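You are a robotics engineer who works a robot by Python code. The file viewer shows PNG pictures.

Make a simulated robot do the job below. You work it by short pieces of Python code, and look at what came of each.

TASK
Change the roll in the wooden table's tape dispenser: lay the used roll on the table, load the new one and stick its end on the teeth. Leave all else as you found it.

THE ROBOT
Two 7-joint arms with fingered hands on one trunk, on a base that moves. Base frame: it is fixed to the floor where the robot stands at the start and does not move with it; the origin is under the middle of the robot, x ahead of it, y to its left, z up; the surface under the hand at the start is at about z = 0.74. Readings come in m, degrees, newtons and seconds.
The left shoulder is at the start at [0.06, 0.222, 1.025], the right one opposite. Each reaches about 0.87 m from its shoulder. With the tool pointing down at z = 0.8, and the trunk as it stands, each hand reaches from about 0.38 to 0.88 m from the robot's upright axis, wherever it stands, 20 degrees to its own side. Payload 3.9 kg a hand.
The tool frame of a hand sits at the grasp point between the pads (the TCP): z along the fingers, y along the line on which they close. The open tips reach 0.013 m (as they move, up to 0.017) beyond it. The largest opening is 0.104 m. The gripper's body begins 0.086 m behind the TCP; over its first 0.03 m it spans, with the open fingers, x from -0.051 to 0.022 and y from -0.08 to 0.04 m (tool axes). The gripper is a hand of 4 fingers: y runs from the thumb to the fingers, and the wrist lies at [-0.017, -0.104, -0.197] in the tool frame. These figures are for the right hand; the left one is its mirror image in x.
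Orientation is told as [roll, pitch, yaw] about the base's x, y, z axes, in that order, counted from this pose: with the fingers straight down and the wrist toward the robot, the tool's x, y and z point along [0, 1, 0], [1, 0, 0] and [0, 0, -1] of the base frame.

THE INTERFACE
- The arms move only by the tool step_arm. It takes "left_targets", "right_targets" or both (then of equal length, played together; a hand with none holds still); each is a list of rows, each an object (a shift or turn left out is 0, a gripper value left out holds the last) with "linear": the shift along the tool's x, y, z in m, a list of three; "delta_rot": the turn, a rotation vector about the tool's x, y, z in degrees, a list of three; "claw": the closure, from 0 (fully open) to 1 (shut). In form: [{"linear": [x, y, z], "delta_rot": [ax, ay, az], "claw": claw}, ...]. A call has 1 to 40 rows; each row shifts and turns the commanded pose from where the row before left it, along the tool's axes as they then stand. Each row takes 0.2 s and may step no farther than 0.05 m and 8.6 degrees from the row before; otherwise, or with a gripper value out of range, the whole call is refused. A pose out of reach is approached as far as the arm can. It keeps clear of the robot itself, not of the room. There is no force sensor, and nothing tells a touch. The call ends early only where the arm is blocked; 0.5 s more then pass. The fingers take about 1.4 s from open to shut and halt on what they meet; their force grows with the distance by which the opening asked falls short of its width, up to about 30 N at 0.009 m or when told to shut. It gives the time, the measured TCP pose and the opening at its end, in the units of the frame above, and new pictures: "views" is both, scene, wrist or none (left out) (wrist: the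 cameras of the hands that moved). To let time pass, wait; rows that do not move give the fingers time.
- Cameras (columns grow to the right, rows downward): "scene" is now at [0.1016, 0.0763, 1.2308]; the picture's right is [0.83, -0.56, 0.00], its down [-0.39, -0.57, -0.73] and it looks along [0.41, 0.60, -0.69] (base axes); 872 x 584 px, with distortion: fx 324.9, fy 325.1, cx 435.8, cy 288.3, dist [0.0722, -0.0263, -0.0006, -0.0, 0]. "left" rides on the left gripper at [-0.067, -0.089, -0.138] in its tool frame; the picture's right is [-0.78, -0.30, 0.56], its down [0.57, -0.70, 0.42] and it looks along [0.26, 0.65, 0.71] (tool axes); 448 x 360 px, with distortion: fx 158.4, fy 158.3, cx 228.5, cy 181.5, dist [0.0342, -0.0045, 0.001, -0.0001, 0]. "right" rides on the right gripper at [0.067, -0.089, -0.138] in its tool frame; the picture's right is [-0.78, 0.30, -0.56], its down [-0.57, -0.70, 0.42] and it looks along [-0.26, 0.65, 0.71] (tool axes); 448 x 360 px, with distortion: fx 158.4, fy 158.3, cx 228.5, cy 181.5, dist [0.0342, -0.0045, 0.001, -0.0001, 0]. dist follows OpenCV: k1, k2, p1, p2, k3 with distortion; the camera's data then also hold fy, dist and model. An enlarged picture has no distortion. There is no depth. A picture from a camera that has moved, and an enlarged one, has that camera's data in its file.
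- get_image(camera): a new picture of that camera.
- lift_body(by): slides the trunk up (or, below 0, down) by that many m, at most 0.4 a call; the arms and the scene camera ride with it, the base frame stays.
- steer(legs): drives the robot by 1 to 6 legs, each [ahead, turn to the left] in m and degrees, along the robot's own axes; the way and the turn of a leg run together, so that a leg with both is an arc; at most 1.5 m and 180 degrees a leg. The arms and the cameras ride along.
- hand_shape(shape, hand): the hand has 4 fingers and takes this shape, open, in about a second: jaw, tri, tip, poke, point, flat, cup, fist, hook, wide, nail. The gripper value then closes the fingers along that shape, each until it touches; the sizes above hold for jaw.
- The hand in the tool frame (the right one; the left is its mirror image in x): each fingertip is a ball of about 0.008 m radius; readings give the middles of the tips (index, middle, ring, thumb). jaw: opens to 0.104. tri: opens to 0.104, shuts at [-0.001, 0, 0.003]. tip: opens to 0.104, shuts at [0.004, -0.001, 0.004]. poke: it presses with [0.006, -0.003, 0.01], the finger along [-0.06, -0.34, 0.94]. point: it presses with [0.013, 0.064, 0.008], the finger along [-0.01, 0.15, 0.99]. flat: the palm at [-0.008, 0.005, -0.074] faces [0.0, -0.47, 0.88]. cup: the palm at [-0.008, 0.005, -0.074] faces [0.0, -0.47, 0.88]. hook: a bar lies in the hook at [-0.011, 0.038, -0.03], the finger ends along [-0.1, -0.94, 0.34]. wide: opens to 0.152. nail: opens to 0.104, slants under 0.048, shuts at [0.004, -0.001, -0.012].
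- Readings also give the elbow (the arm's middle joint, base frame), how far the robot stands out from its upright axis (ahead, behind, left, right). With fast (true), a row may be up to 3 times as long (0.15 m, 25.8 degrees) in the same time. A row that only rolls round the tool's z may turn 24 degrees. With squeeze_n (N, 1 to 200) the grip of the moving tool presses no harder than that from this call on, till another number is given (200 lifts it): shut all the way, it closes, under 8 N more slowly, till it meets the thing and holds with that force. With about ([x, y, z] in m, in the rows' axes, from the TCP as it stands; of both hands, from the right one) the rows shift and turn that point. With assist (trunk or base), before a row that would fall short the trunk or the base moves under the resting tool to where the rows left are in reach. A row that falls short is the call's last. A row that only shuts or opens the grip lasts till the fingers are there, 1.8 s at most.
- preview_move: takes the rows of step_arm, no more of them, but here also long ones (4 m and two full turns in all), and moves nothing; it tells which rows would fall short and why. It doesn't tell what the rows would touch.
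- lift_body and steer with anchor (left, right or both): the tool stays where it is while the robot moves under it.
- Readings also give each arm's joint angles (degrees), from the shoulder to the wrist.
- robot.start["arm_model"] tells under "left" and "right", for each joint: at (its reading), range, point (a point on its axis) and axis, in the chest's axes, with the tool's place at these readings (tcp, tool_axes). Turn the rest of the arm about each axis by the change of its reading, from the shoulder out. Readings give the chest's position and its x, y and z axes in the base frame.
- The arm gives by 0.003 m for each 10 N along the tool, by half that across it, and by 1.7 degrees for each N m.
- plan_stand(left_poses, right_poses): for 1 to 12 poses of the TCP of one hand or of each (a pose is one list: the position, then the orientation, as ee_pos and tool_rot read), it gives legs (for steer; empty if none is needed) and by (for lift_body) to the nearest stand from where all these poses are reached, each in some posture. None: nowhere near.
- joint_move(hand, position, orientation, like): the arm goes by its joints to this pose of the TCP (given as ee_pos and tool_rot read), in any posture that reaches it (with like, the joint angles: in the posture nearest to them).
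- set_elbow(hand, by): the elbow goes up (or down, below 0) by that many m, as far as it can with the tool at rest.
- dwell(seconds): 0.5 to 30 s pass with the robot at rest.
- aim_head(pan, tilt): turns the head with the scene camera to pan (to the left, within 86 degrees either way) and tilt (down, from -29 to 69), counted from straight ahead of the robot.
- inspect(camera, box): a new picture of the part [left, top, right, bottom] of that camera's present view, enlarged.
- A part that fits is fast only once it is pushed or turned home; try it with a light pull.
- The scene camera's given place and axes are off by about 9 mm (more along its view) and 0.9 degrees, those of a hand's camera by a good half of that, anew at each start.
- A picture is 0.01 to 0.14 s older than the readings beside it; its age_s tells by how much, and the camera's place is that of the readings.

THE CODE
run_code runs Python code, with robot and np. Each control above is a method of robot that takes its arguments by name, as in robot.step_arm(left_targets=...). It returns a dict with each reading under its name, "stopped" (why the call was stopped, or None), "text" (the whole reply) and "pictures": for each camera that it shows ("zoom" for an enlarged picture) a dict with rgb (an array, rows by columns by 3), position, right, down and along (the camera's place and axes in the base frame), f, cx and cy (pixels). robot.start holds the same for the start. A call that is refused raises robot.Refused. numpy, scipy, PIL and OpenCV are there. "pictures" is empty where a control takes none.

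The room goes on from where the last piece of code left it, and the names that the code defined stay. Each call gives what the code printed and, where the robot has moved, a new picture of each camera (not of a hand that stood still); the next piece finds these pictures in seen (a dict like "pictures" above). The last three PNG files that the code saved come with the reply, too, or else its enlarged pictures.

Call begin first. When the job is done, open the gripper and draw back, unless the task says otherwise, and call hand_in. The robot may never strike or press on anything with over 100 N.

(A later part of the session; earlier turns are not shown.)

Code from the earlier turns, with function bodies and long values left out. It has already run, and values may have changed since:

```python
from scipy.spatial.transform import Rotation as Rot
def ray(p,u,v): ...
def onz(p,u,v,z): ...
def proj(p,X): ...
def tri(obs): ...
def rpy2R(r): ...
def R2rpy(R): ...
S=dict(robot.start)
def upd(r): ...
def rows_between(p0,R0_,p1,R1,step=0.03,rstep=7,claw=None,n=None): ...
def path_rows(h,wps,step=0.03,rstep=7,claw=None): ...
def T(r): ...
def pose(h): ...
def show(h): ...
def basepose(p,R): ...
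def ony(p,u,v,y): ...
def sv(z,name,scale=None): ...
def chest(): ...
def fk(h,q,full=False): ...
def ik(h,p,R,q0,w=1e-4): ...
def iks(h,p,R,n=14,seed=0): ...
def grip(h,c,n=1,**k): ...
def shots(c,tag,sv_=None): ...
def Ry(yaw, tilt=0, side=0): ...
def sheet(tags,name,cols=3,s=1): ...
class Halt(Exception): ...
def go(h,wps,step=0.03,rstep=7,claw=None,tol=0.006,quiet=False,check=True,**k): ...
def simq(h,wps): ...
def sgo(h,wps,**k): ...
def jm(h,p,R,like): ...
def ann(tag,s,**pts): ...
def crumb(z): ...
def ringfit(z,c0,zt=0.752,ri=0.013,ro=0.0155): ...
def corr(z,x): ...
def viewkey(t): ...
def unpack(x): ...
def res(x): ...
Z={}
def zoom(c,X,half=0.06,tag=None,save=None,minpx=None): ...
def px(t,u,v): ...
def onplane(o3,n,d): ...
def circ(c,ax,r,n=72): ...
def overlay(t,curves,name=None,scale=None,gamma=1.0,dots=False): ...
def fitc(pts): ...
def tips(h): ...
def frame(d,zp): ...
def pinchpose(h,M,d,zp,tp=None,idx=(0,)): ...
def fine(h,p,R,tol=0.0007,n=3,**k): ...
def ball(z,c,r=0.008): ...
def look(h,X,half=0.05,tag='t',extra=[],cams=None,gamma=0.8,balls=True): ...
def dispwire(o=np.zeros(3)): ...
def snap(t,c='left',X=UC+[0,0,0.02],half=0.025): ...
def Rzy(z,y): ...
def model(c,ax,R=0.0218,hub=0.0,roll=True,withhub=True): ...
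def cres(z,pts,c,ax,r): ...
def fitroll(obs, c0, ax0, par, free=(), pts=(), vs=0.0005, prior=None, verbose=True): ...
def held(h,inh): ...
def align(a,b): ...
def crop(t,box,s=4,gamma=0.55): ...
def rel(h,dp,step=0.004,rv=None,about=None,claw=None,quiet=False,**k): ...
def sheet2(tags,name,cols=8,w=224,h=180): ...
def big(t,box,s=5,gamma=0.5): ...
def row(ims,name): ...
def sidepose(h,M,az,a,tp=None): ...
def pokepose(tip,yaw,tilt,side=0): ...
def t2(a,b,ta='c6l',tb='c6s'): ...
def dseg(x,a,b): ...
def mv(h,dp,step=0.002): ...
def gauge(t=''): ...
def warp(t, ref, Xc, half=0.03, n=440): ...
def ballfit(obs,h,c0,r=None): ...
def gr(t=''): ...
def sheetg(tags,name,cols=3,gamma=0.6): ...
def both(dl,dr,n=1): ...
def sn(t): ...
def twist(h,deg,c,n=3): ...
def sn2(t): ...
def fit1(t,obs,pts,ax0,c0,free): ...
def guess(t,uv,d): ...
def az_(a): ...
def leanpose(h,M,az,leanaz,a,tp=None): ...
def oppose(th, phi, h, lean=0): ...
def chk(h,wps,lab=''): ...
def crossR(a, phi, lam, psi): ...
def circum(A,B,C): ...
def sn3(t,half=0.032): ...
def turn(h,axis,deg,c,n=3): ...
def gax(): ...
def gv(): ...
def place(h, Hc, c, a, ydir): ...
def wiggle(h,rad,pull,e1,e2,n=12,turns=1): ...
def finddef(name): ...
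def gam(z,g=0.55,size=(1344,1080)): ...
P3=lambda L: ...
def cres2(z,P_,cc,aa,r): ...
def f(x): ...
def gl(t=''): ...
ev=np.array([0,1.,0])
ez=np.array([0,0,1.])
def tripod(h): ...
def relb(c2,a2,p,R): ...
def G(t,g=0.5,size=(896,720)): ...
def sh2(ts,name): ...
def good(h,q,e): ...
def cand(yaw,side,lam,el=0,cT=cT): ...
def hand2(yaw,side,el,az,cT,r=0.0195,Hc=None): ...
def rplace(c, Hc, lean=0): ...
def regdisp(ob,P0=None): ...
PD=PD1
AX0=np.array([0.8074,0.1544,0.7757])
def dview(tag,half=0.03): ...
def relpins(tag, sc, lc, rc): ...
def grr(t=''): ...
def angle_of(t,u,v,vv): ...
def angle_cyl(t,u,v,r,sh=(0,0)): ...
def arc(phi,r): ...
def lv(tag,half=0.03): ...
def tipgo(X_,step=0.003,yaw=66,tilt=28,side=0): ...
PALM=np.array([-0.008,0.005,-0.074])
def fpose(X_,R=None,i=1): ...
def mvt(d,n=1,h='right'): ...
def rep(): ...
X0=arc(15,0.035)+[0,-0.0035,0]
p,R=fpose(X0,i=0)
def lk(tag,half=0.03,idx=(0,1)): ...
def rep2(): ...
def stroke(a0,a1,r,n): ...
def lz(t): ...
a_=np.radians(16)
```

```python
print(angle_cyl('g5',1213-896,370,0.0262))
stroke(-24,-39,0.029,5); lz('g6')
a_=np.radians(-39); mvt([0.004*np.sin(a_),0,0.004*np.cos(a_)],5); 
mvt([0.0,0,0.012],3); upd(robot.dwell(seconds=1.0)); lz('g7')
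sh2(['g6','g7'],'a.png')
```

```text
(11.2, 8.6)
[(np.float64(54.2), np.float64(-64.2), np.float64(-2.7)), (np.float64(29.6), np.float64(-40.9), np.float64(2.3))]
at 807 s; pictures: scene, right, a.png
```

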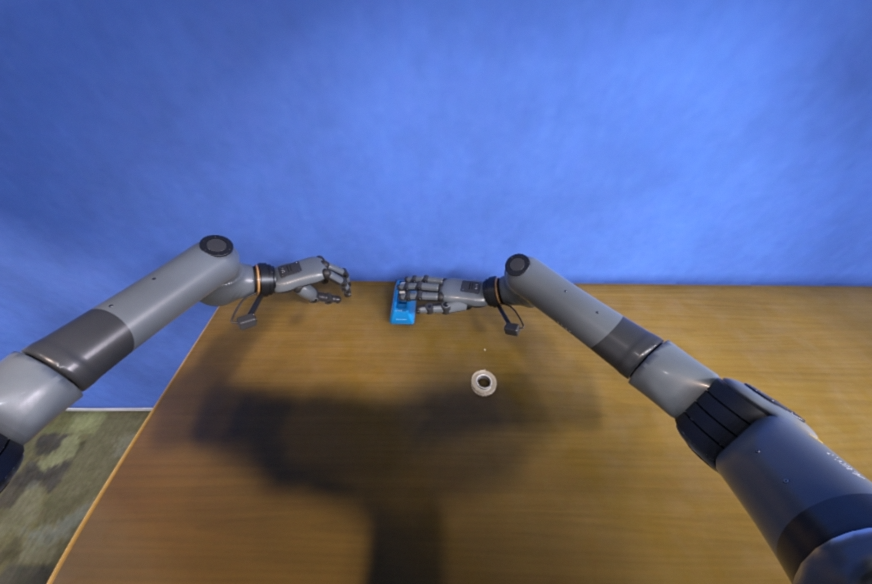

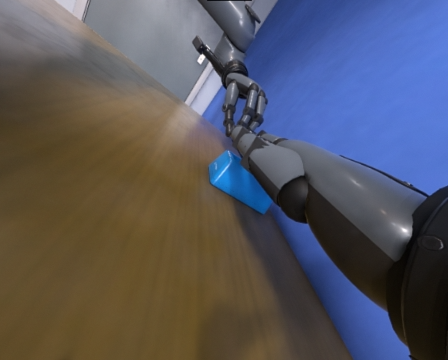

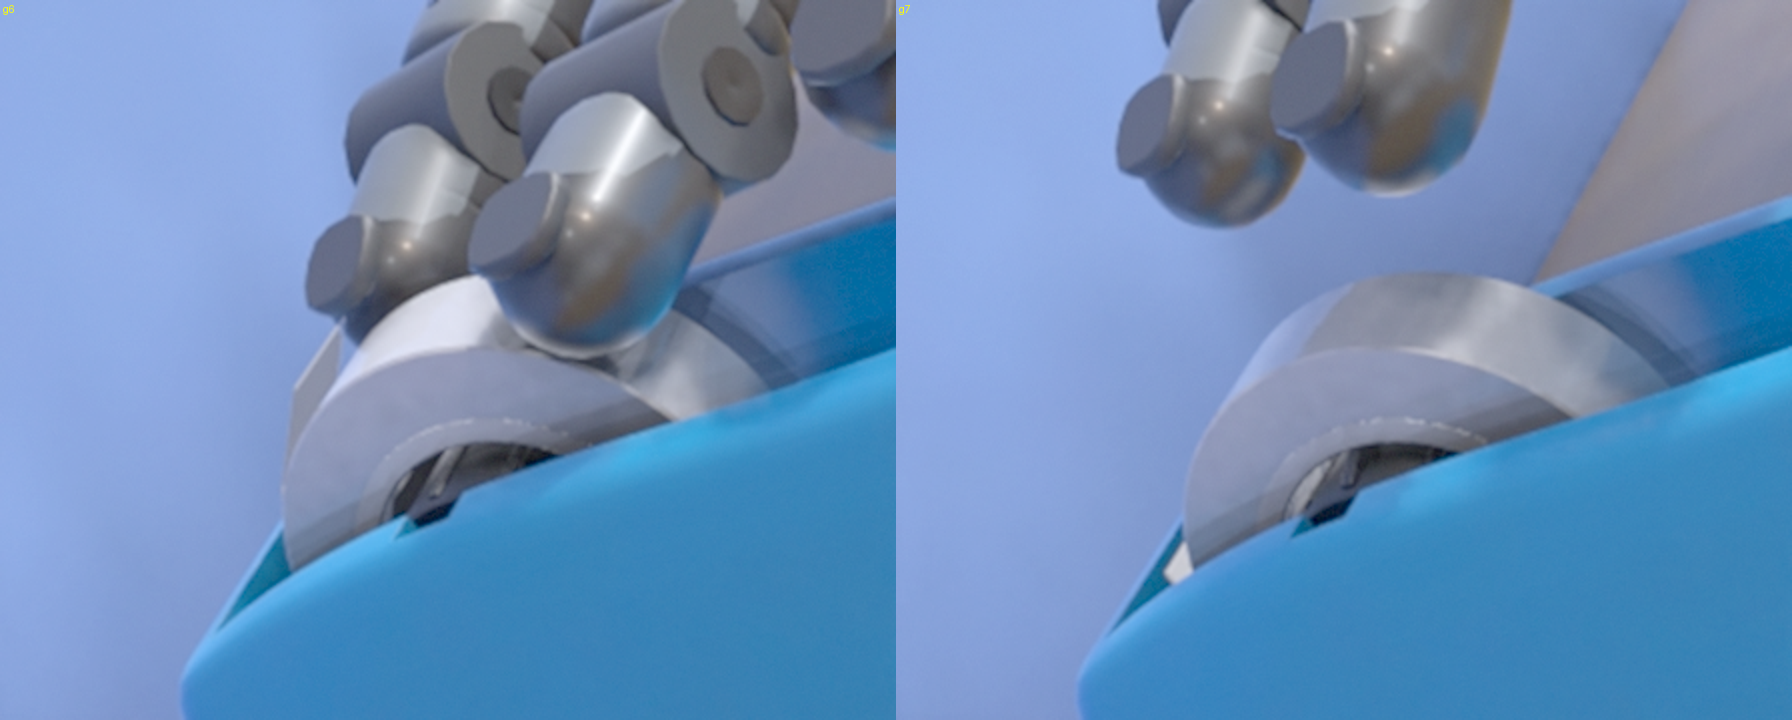

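```python
lz('g8'); upd(robot.dwell(seconds=1.0)); lz('g9')
sh2(['g8','g9'],'a.png')
```

```text
at 808 s; pictures: scene, a.png
```

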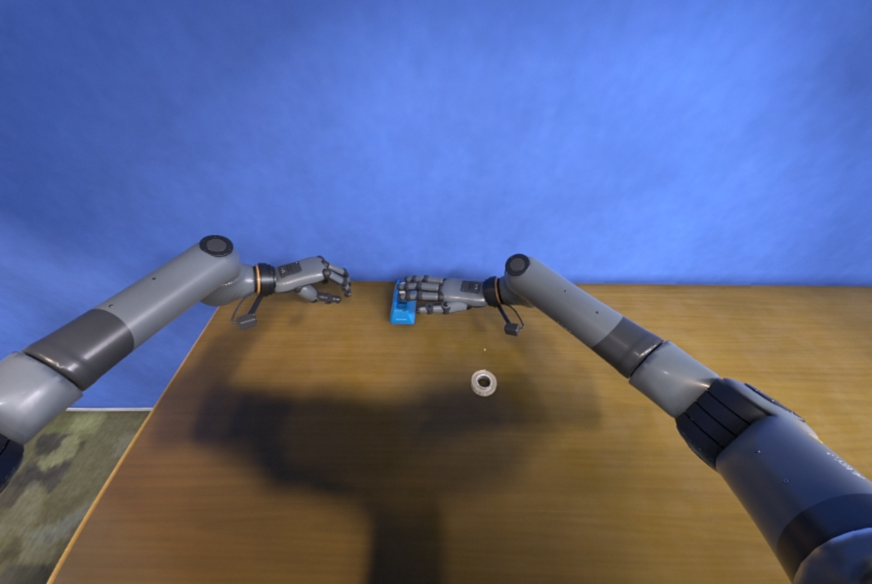

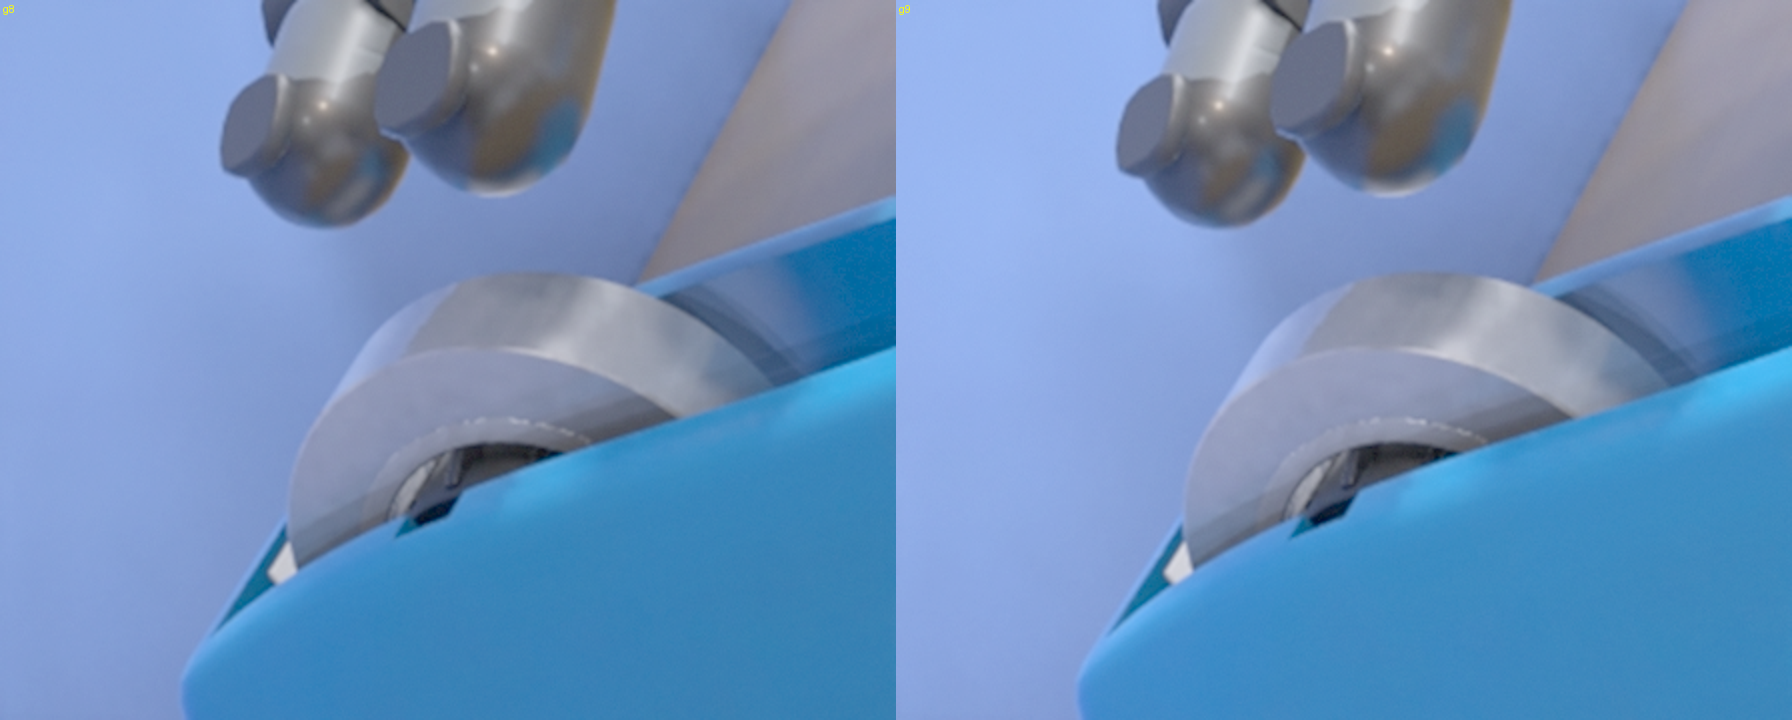

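```python
p,R=pose('right')
go('right',[(p+[0.0,0,0.05],R),(np.array([0.785,0.14,0.86]),Ry(78,22))],step=0.02)
z=zoom('right',AX0+[0.005,0,0.0],0.028,'sq6r',minpx=14); zoom('scene',AX0+[0,0,0.005],0.022,'sq6s',minpx=12)
overlay('sq6r',[],'a.png',gamma=0.5); overlay('sq6s',[],'b.png',gamma=0.45)
```

```text
right pos [0.7853 0.1417 0.8581] rpy [ -0.1 -22.1  77.9] gap 0.0 q [57.7, 33.2, -51.2, 78.2, 100.4, -45.9, -43.8] elbow [ 0.4783 -0.2325  1.0223] t 810.1
at 810 s; pictures: scene, right, a.png, b.png
```

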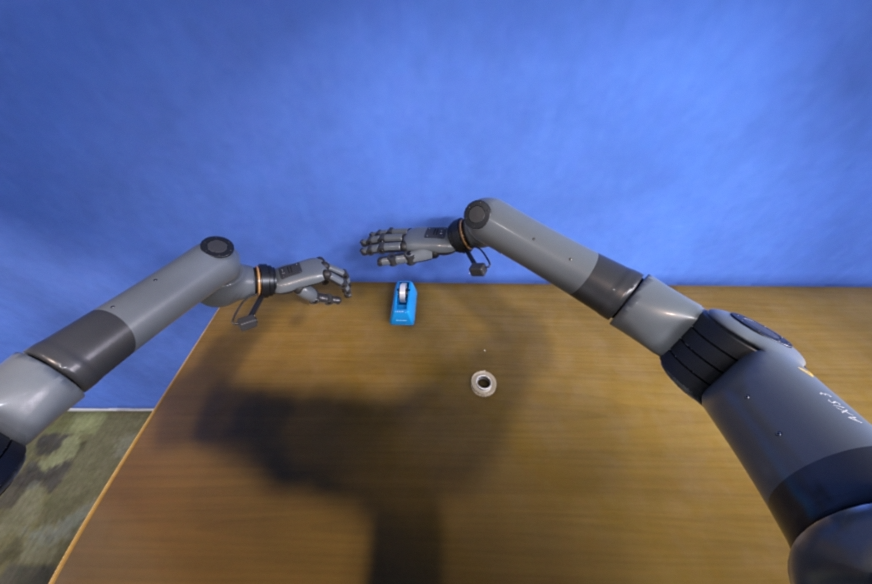

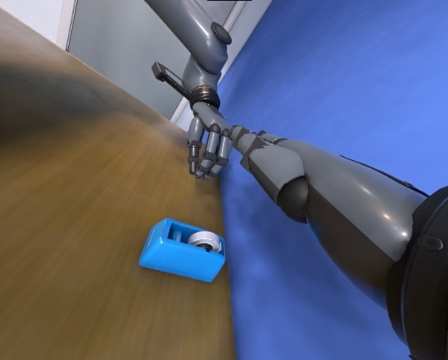

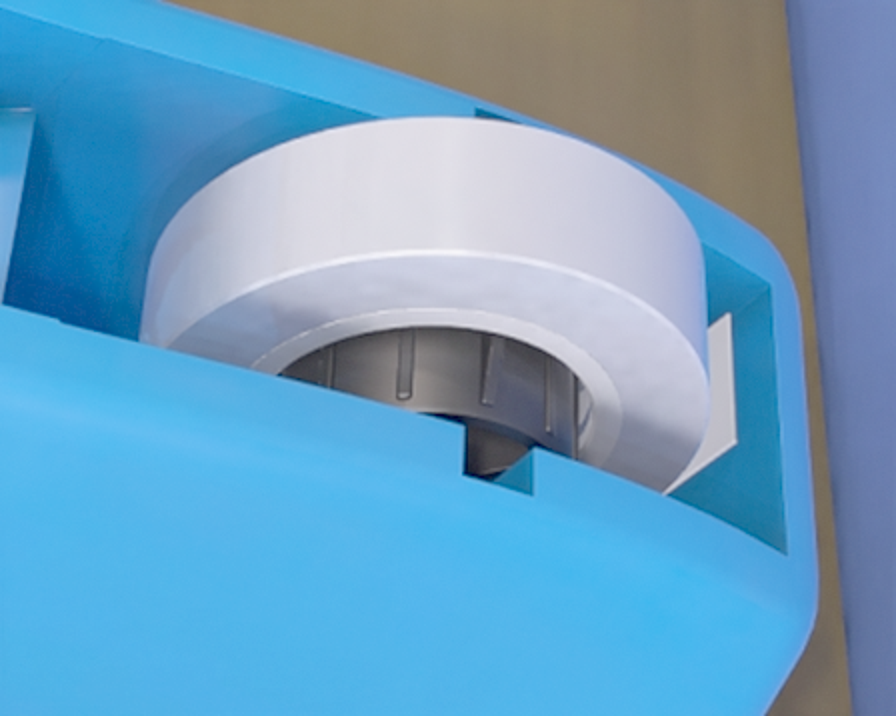

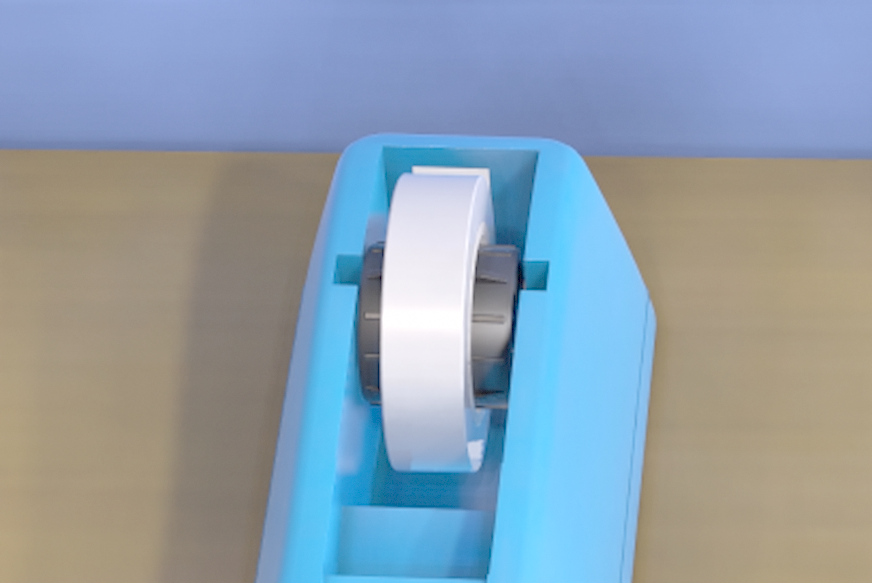

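```python
for y in (278,318,357,392): print(y,angle_cyl('sq6s',492,y,0.0118))
go('left',[(np.array([0.76,0.34,0.80]),Ry(-60,40)),(np.array([0.765,0.335,0.79]),Ry(-58,48))],step=0.02)
PC=PALM+np.array([-0.010,0,0])
TOP=AX0+[0,0.001,0.0232]
RP=Ry(78,28)
go('right',[(TOP+[0,0,0.07]-RP@PC,RP)],step=0.02)
fine('right',TOP+[0,0,0.018]-RP@PC,RP,step=0.01)
def pv(tag):
    p,R=pose('right'); pp=p+R@PC
    for c,nm,hf in (('left','a.png',0.045),('right','b.png',0.045),('scene','c.png',0.07)):
        zoom(c,TOP+[-0.012,0,-0.003],hf,tag+c[0]); overlay(tag+c[0],[([pp],(255,255,0)),([TOP],(255,0,0))],nm,gamma=0.6)
pv('pa0'); print(Z['pa0l']['position'],Z['pa0r']['position'])
```

```text
278 (-2.1, -7.1)
318 (-34.2, -7.4)
357 (-62.4, -7.4)
392 (-93.4, -7.2)
left pos [0.7656 0.3329 0.7901] rpy [ -0.1 -48.  -58.2] gap 0.0097 q [21.6, 48.5, -16.9, 69.7, 139.5, -56.6, -92.8] elbow [0.3341 0.509  0.9546] t 812.2
right pos [0.7965 0.1873 0.8012] rpy [ -0.2 -27.9  78. ] gap 0.0 q [55.3, 20.3, -47.3, 62.2, 104.0, -43.8, -59.4] elbow [ 0.4788 -0.174   0.99  ] t 813.5
right pos [0.7959 0.1889 0.7494] rpy [ -0.2 -27.9  78. ] gap 0.0 q [54.5, 14.3, -45.9, 50.7, 107.3, -44.4, -70.6] elbow [ 0.4737 -0.1489  0.9781] t 816.7
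[0.6191 0.4426 0.8173] [0.7019 0.0672 0.8299]
at 817 s; pictures: scene, right, left, a.png, b.png, c.png
```

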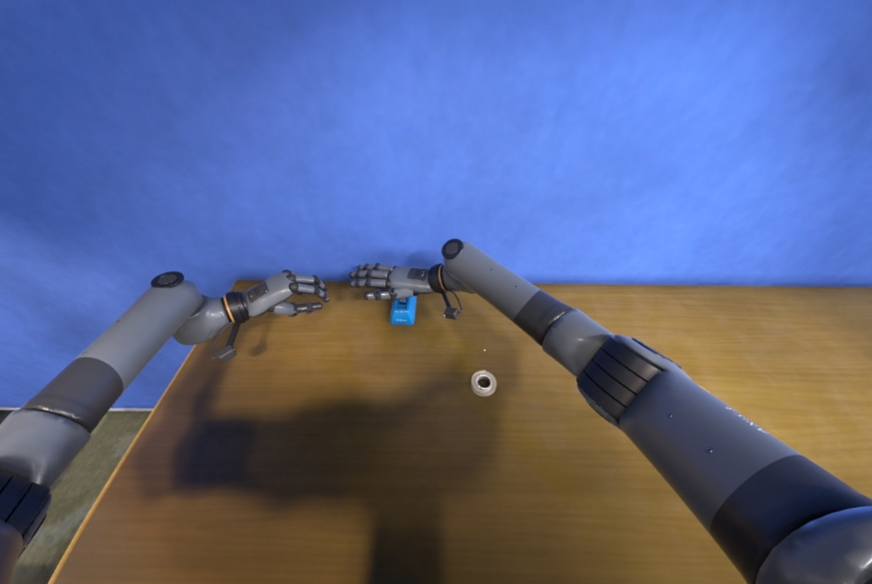

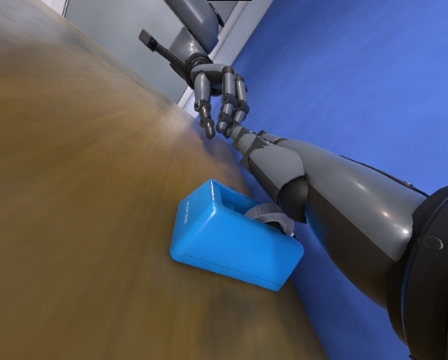

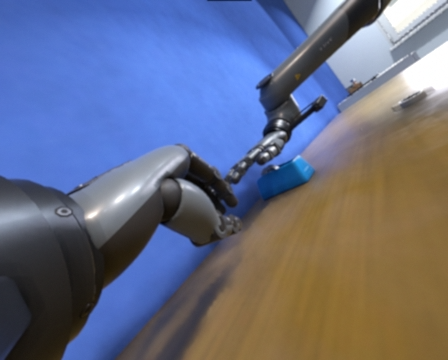

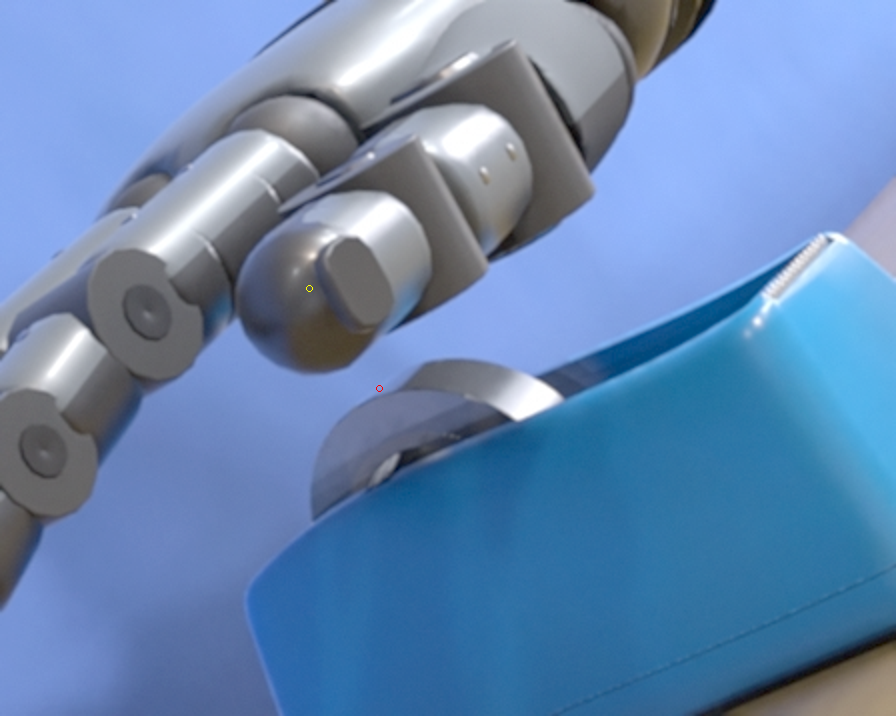

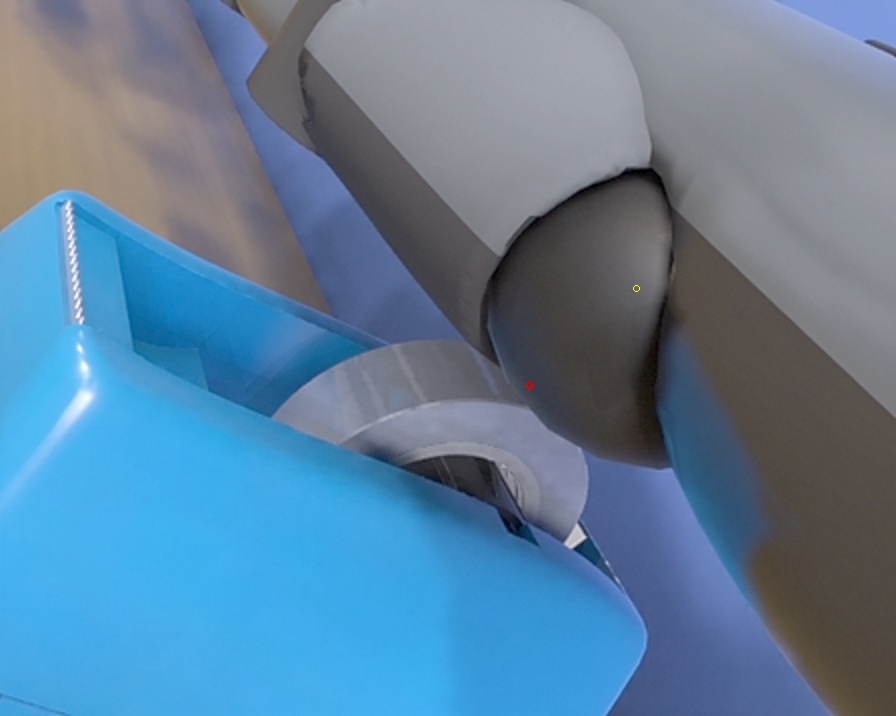

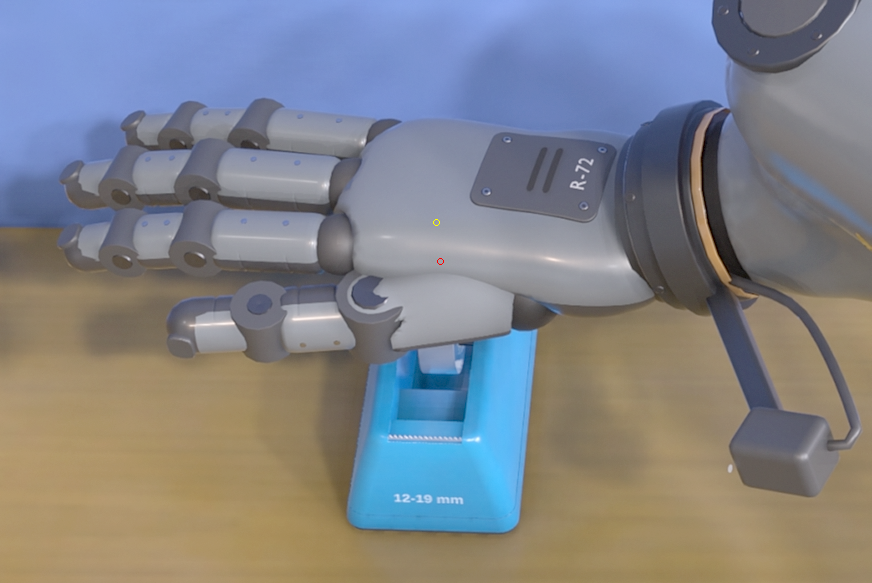

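```python
from scipy.optimize import least_squares
pr=[(487,310),(500,365),(530,415),(580,450),(640,467)]; ps=[(513,329),(528,331),(545,324),(553,313)]
rays=[ray(*px('pa0r',*q)) for q in pr]+[ray(*px('pa0s',*q)) for q in ps]
def f(x): return [(np.linalg.norm(np.cross(x[:3]-o,d/np.linalg.norm(d)))-x[3])*1e3 for o,d in rays]
s=least_squares(f,[0.78,0.135,0.82,0.012]); print(s.x,np.round(s.fun,2))
p,R=pose('right'); print('rel palm pt',(s.x[:3]-(p+R@PC))*1e3,'tool',R.T@(s.x[:3]-p))
print(PD)
```

```text
[0.7744 0.126  0.8191 0.0117] [-0.   -0.31 -0.07  0.01  0.24  0.03  0.34  0.21 -0.45]
rel palm pt [-32.4774 -29.5781   1.8758] tool [ 0.0076 -0.0257 -0.0924]
{'A': array([0.8362, 0.1658, 0.7849]), 'B': array([0.8362, 0.1421, 0.7848]), 'FL': array([0.7534, 0.1661, 0.7817]), 'FR': array([0.7534, 0.1437, 0.7812]), 'SLb': array([0.8104, 0.17  , 0.7875]), 'SLf': array([0.8047, 0.1701, 0.7872]), 'SRb': array([0.81  , 0.1386, 0.7874]), 'SRf': array([0.8045, 0.1388, 0.7869]), 'crumb': array([ 0.6749, -0.0266,  0.7411]), 'ring': array([0.5648, 0.013 , 0.7519])}
at 817 s; pictures: none, as the robot has not moved
```

```python
p_0,R_0=pose('right'); cmd=np.zeros(3); 
def dn(d,n=2,wait=0):
    global cmd
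    d=np.array(d,float); cmd=cmd+d
    r_=upd(robot.step_arm(right_targets=[{'linear':list(map(float,R_0.T@d/n))}]*n+[{}]*wait))
    p,R=pose('right'); lag=p-(p_0+cmd); lt=R_0.T@lag; F=np.array([lt[0]/0.15,lt[1]/0.15,lt[2]/0.3])*1e3
    rv=np.degrees(Rot.from_matrix(R@R_0.T).as_rotvec())
    print('cmd',np.round(cmd*1e3,1),'lag',np.round(lag*1e3,1),'F',np.round(R_0@F,0),'rot',np.round(rv,1),'palm-top',np.round((p+R@PC-TOP)*1e3,1),r_.get('stopped'))
    return r_
dn([0,0,-0.010],3); 
for i in range(5): dn([0,0,-0.002],1)
pv('pa1')
```

```text
cmd [  0.   0. -10.] lag [-0.5  0.2 -0.7] F [-3.  0. -3.] rot [0.  0.1 0. ] palm-top [-0.8  0.4  7.6] None
cmd [  0.   0. -12.] lag [ 0.2 -0.4 -1.8] F [ 1. -5. -8.] rot [0.  0.1 0. ] palm-top [-0.2 -0.2  4.5] None
cmd [  0.   0. -14.] lag [-0.3  0.   0.7] F [-2.  1.  3.] rot [-0.   0.   0.2] palm-top [-0.7  0.3  5. ] None
cmd [  0.   0. -16.] lag [ 0.1  0.4 -0.5] F [ 1.  2. -1.] rot [0.  0.1 0. ] palm-top [-0.2  0.6  1.8] None
cmd [  0.   0. -18.] lag [0.1 0.3 0.8] F [1. 3. 4.] rot [0.  0.1 0. ] palm-top [-0.3  0.5  1.1] None
cmd [  0.   0. -20.] lag [ 0.8  1.2 -0.4] F [5. 6. 0.] rot [0. 0. 0.] palm-top [ 0.4  1.4 -2.1] None
at 820 s; pictures: scene, right, a.png, b.png, c.png
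```

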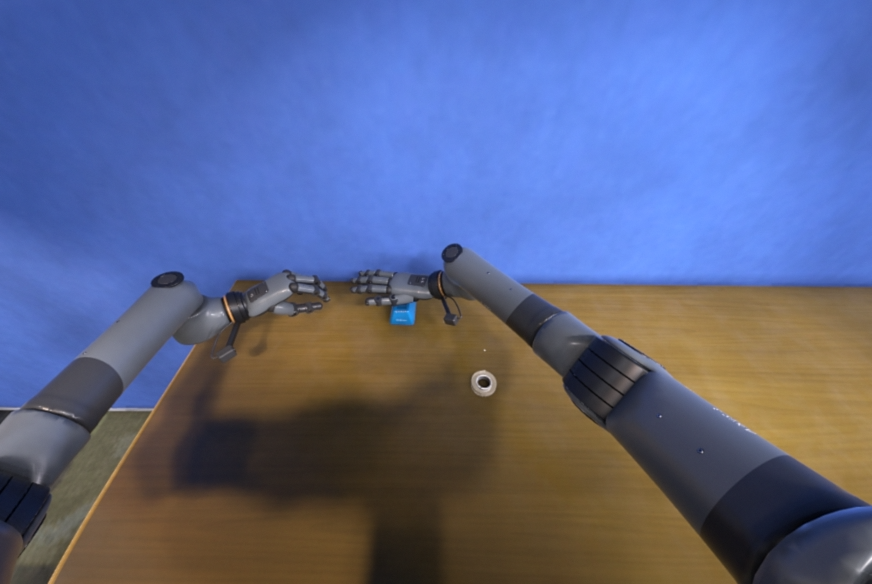

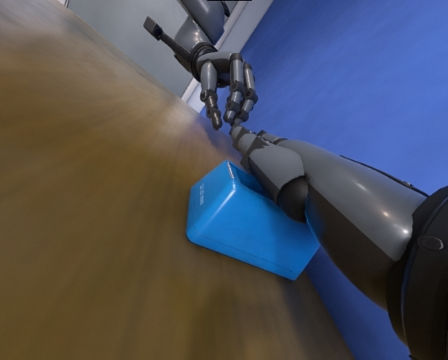

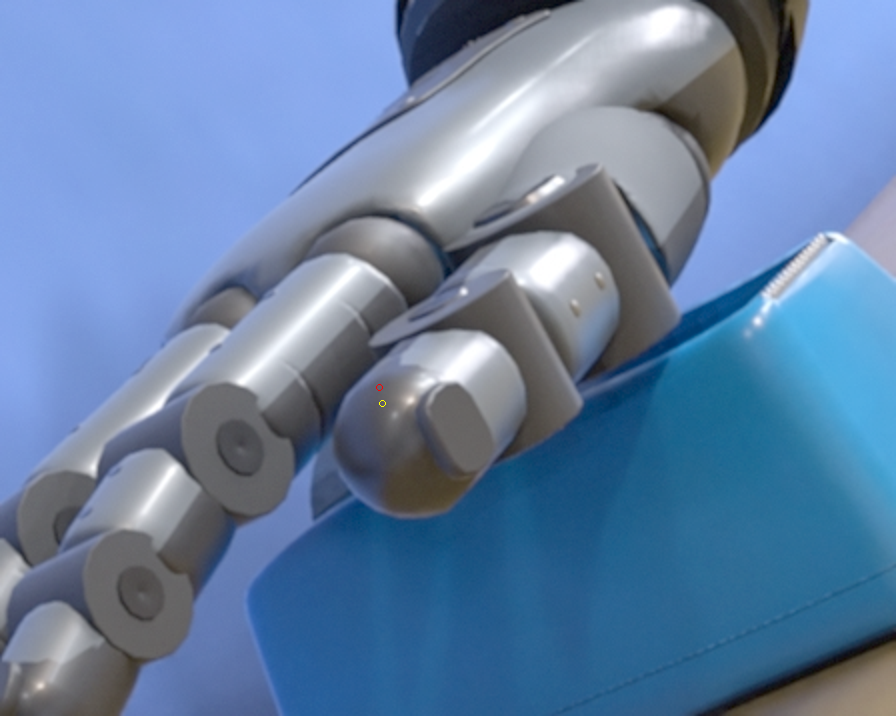

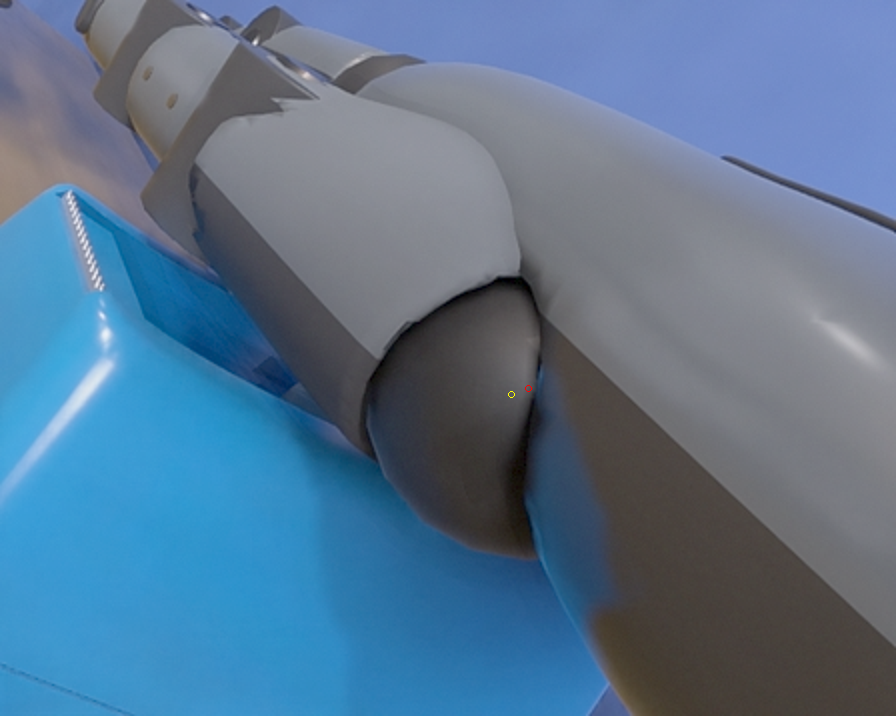

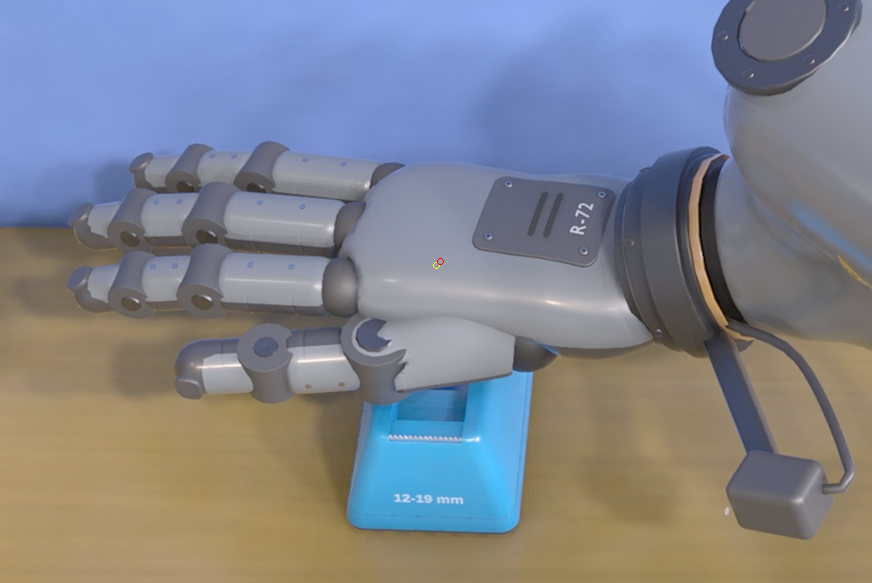

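```python
for i in range(5):
    dn([0,0,-0.002],1); print('   ',S['right_fingertips'][3],S['right_fingertips'][0])
pv('pa2')
```

```text
cmd [  0.   0. -22.] lag [0.9 0.4 0.5] F [6. 3. 3.] rot [0.  0.1 0. ] palm-top [ 0.5  0.6 -3.2] None
    [0.0416, 0.0566, -0.0455] [0.017, 0.0957, -0.0247]
cmd [  0.   0. -24.] lag [0.8 0.1 1.7] F [6. 3. 7.] rot [-0.1  0.   0.1] palm-top [ 0.4  0.5 -4. ] None
    [0.0416, 0.0566, -0.0455] [0.017, 0.0957, -0.0247]
cmd [  0.   0. -26.] lag [-0.8  0.4  3.2] F [-5.  7. 13.] rot [-0.3  0.3  0.1] palm-top [-0.8  1.  -4.4] None
    [0.0414, 0.0558, -0.047] [0.017, 0.0957, -0.0247]
cmd [  0.   0. -28.] lag [-0.1  1.8  3.6] F [ 0. 16. 17.] rot [-0.3  0.1  0.1] palm-top [-0.3  2.4 -6. ] None
    [0.0412, 0.0564, -0.0473] [0.017, 0.0957, -0.0247]
cmd [  0.   0. -30.] lag [0.4 0.4 6.6] F [ 4. 11. 27.] rot [-0.3  0.3  0.2] palm-top [ 0.4  1.1 -5. ] None
    [0.0403, 0.0555, -0.0466] [0.017, 0.0957, -0.0247]
at 823 s; pictures: scene, right, a.png, b.png, c.png
```

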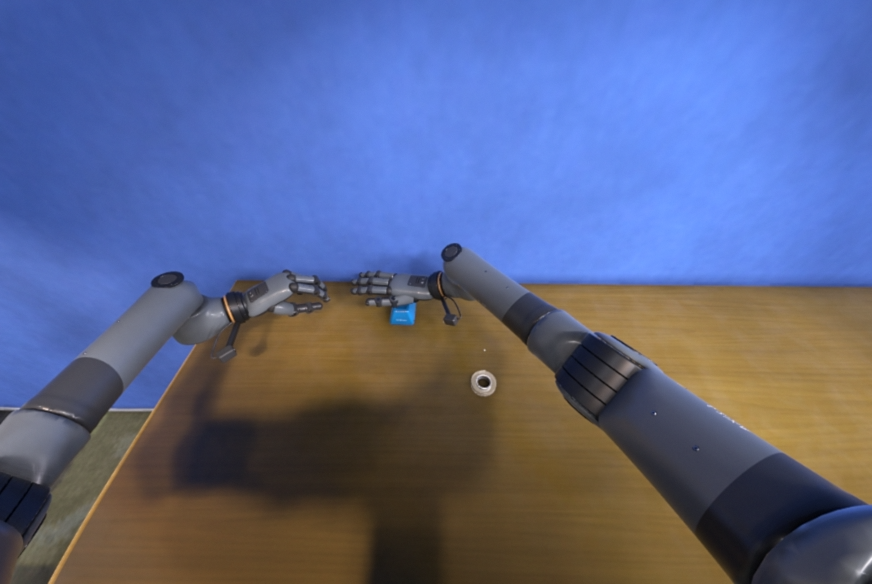

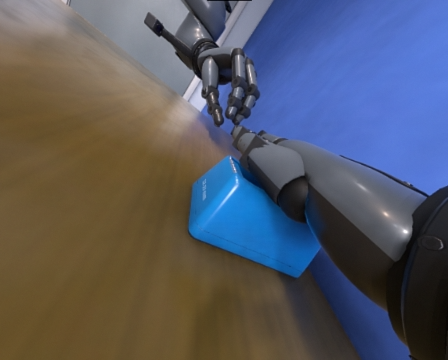

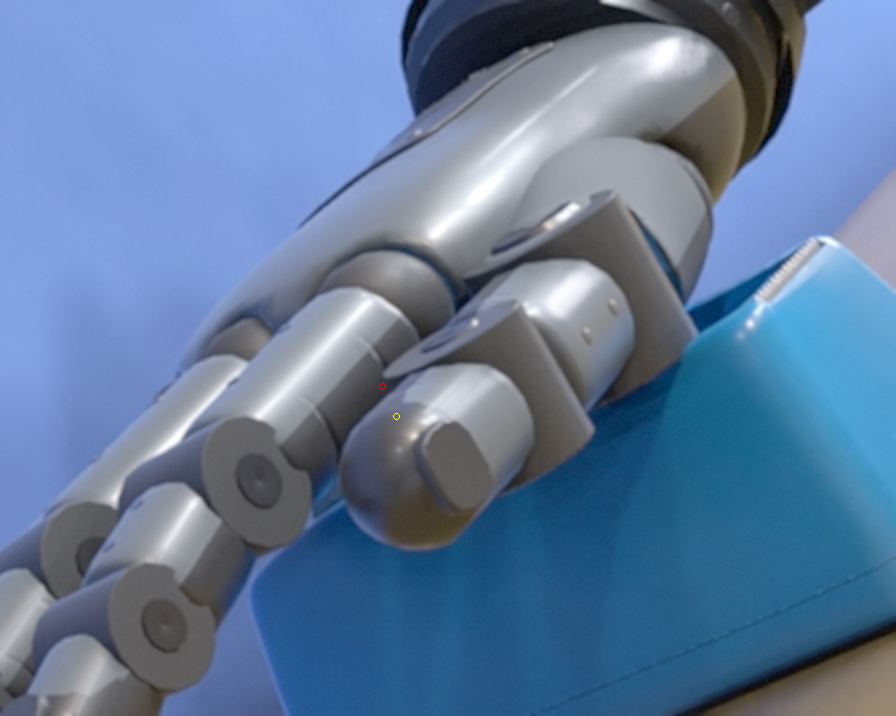

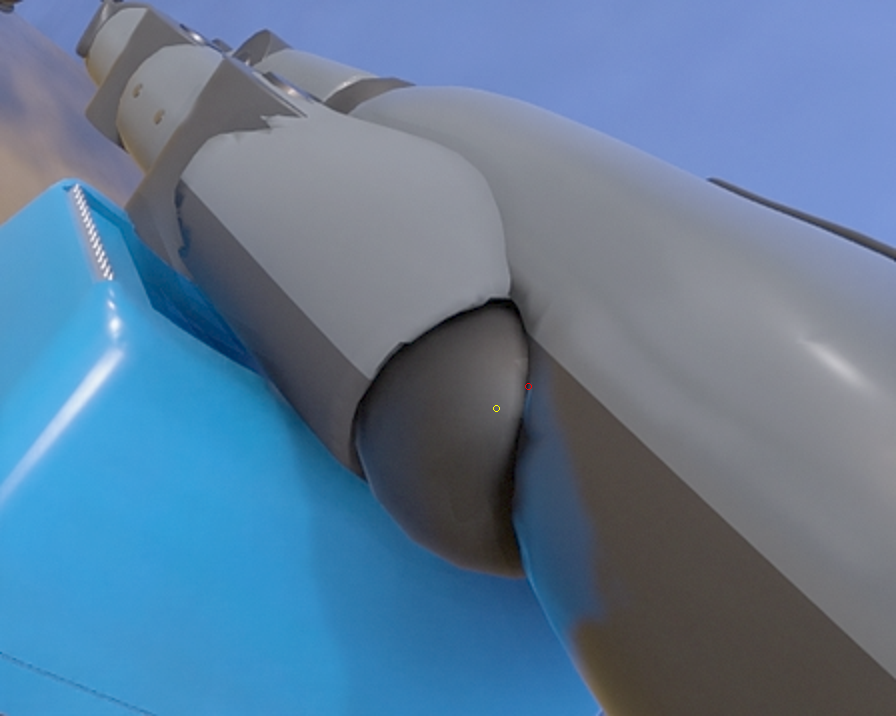

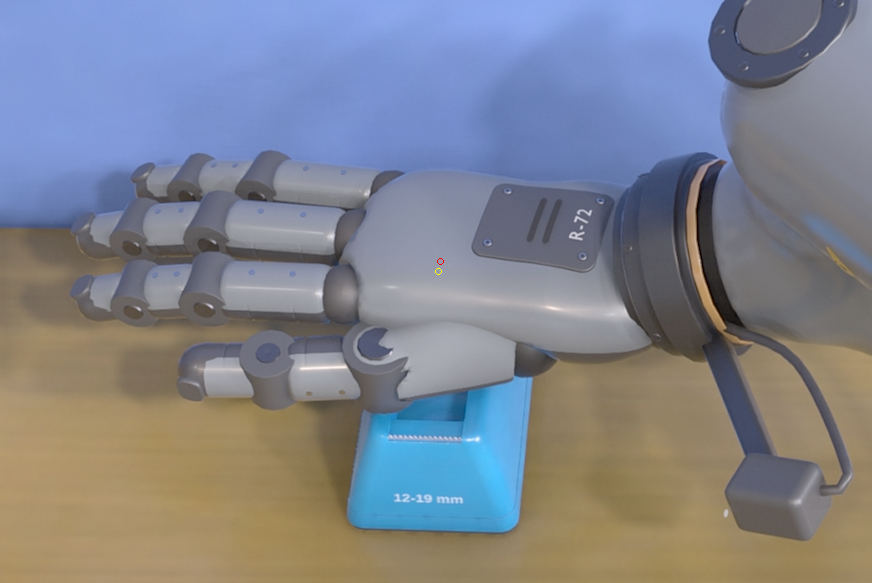

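```python
dn([0,0,0.0075],4)
p,R=pose('right')
Q=Rot.from_rotvec(np.radians(8)*ev).as_matrix()
axl=R.T@(AX0-p)
rows=[{'delta_rot':list(map(float,R.T@ev*1.0))}]*8
upd(robot.step_arm(right_targets=rows,about=list(map(float,axl))))
show('right')
p_0,R_0=pose('right'); cmd=np.zeros(3); nrm=Q@ez; TOP0=TOP.copy(); TOP=AX0+[0,0.001,0]+0.0232*nrm
print((p_0+R_0@PC-TOP)*1e3)
for i in range(5):
    dn(-0.002*nrm,1); print('   ',S['right_fingertips'][3])
pv('pa3')
```

```text
cmd [  0.    0.  -22.5] lag [-0.8 -1.2  0.1] F [-5. -7. -1.] rot [-0.3  0.4  0.1] palm-top [-0.8 -0.6 -4. ] None
right pos [0.7882 0.1897 0.7295] rpy [  8.6 -25.8  74.2] gap 0.0 q [58.9, 7.4, -41.5, 34.3, 109.1, -52.1, -73.1] elbow [ 0.4804 -0.1093  0.9936] t 826.8
[-1.7709  1.3065 -3.5469]
cmd [-0.3  0.  -2. ] lag [0.7 1.1 0.5] F [5. 7. 3.] rot [-0.  -0.1  0.1] palm-top [-1.4  2.5 -5. ] None
    [0.0411, 0.0557, -0.0471]
cmd [-0.6  0.  -4. ] lag [1.2 0.6 3.5] F [ 8.  8. 15.] rot [-0.  -0.1  0.2] palm-top [-1.1  2.  -4. ] None
    [0.0411, 0.0557, -0.0471]
cmd [-0.8  0.  -5.9] lag [1.5 1.3 2.9] F [10. 12. 13.] rot [-0.  -0.2  0.1] palm-top [-1.3  2.7 -6.5] None
    [0.0411, 0.0557, -0.0471]
cmd [-1.1  0.  -7.9] lag [1.6 1.  4.1] F [10. 12. 18.] rot [-0.1 -0.1  0.1] palm-top [-1.4  2.5 -7.2] None
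    [0.0411, 0.0557, -0.0471]
cmd [-1.4  0.  -9.9] lag [1.6 2.1 4.9] F [10. 19. 22.] rot [-0.6 -0.3  0.2] palm-top [-1.8  4.1 -8.1] None
    [0.0411, 0.0557, -0.0471]
at 830 s; pictures: scene, right, a.png, b.png, c.png
```

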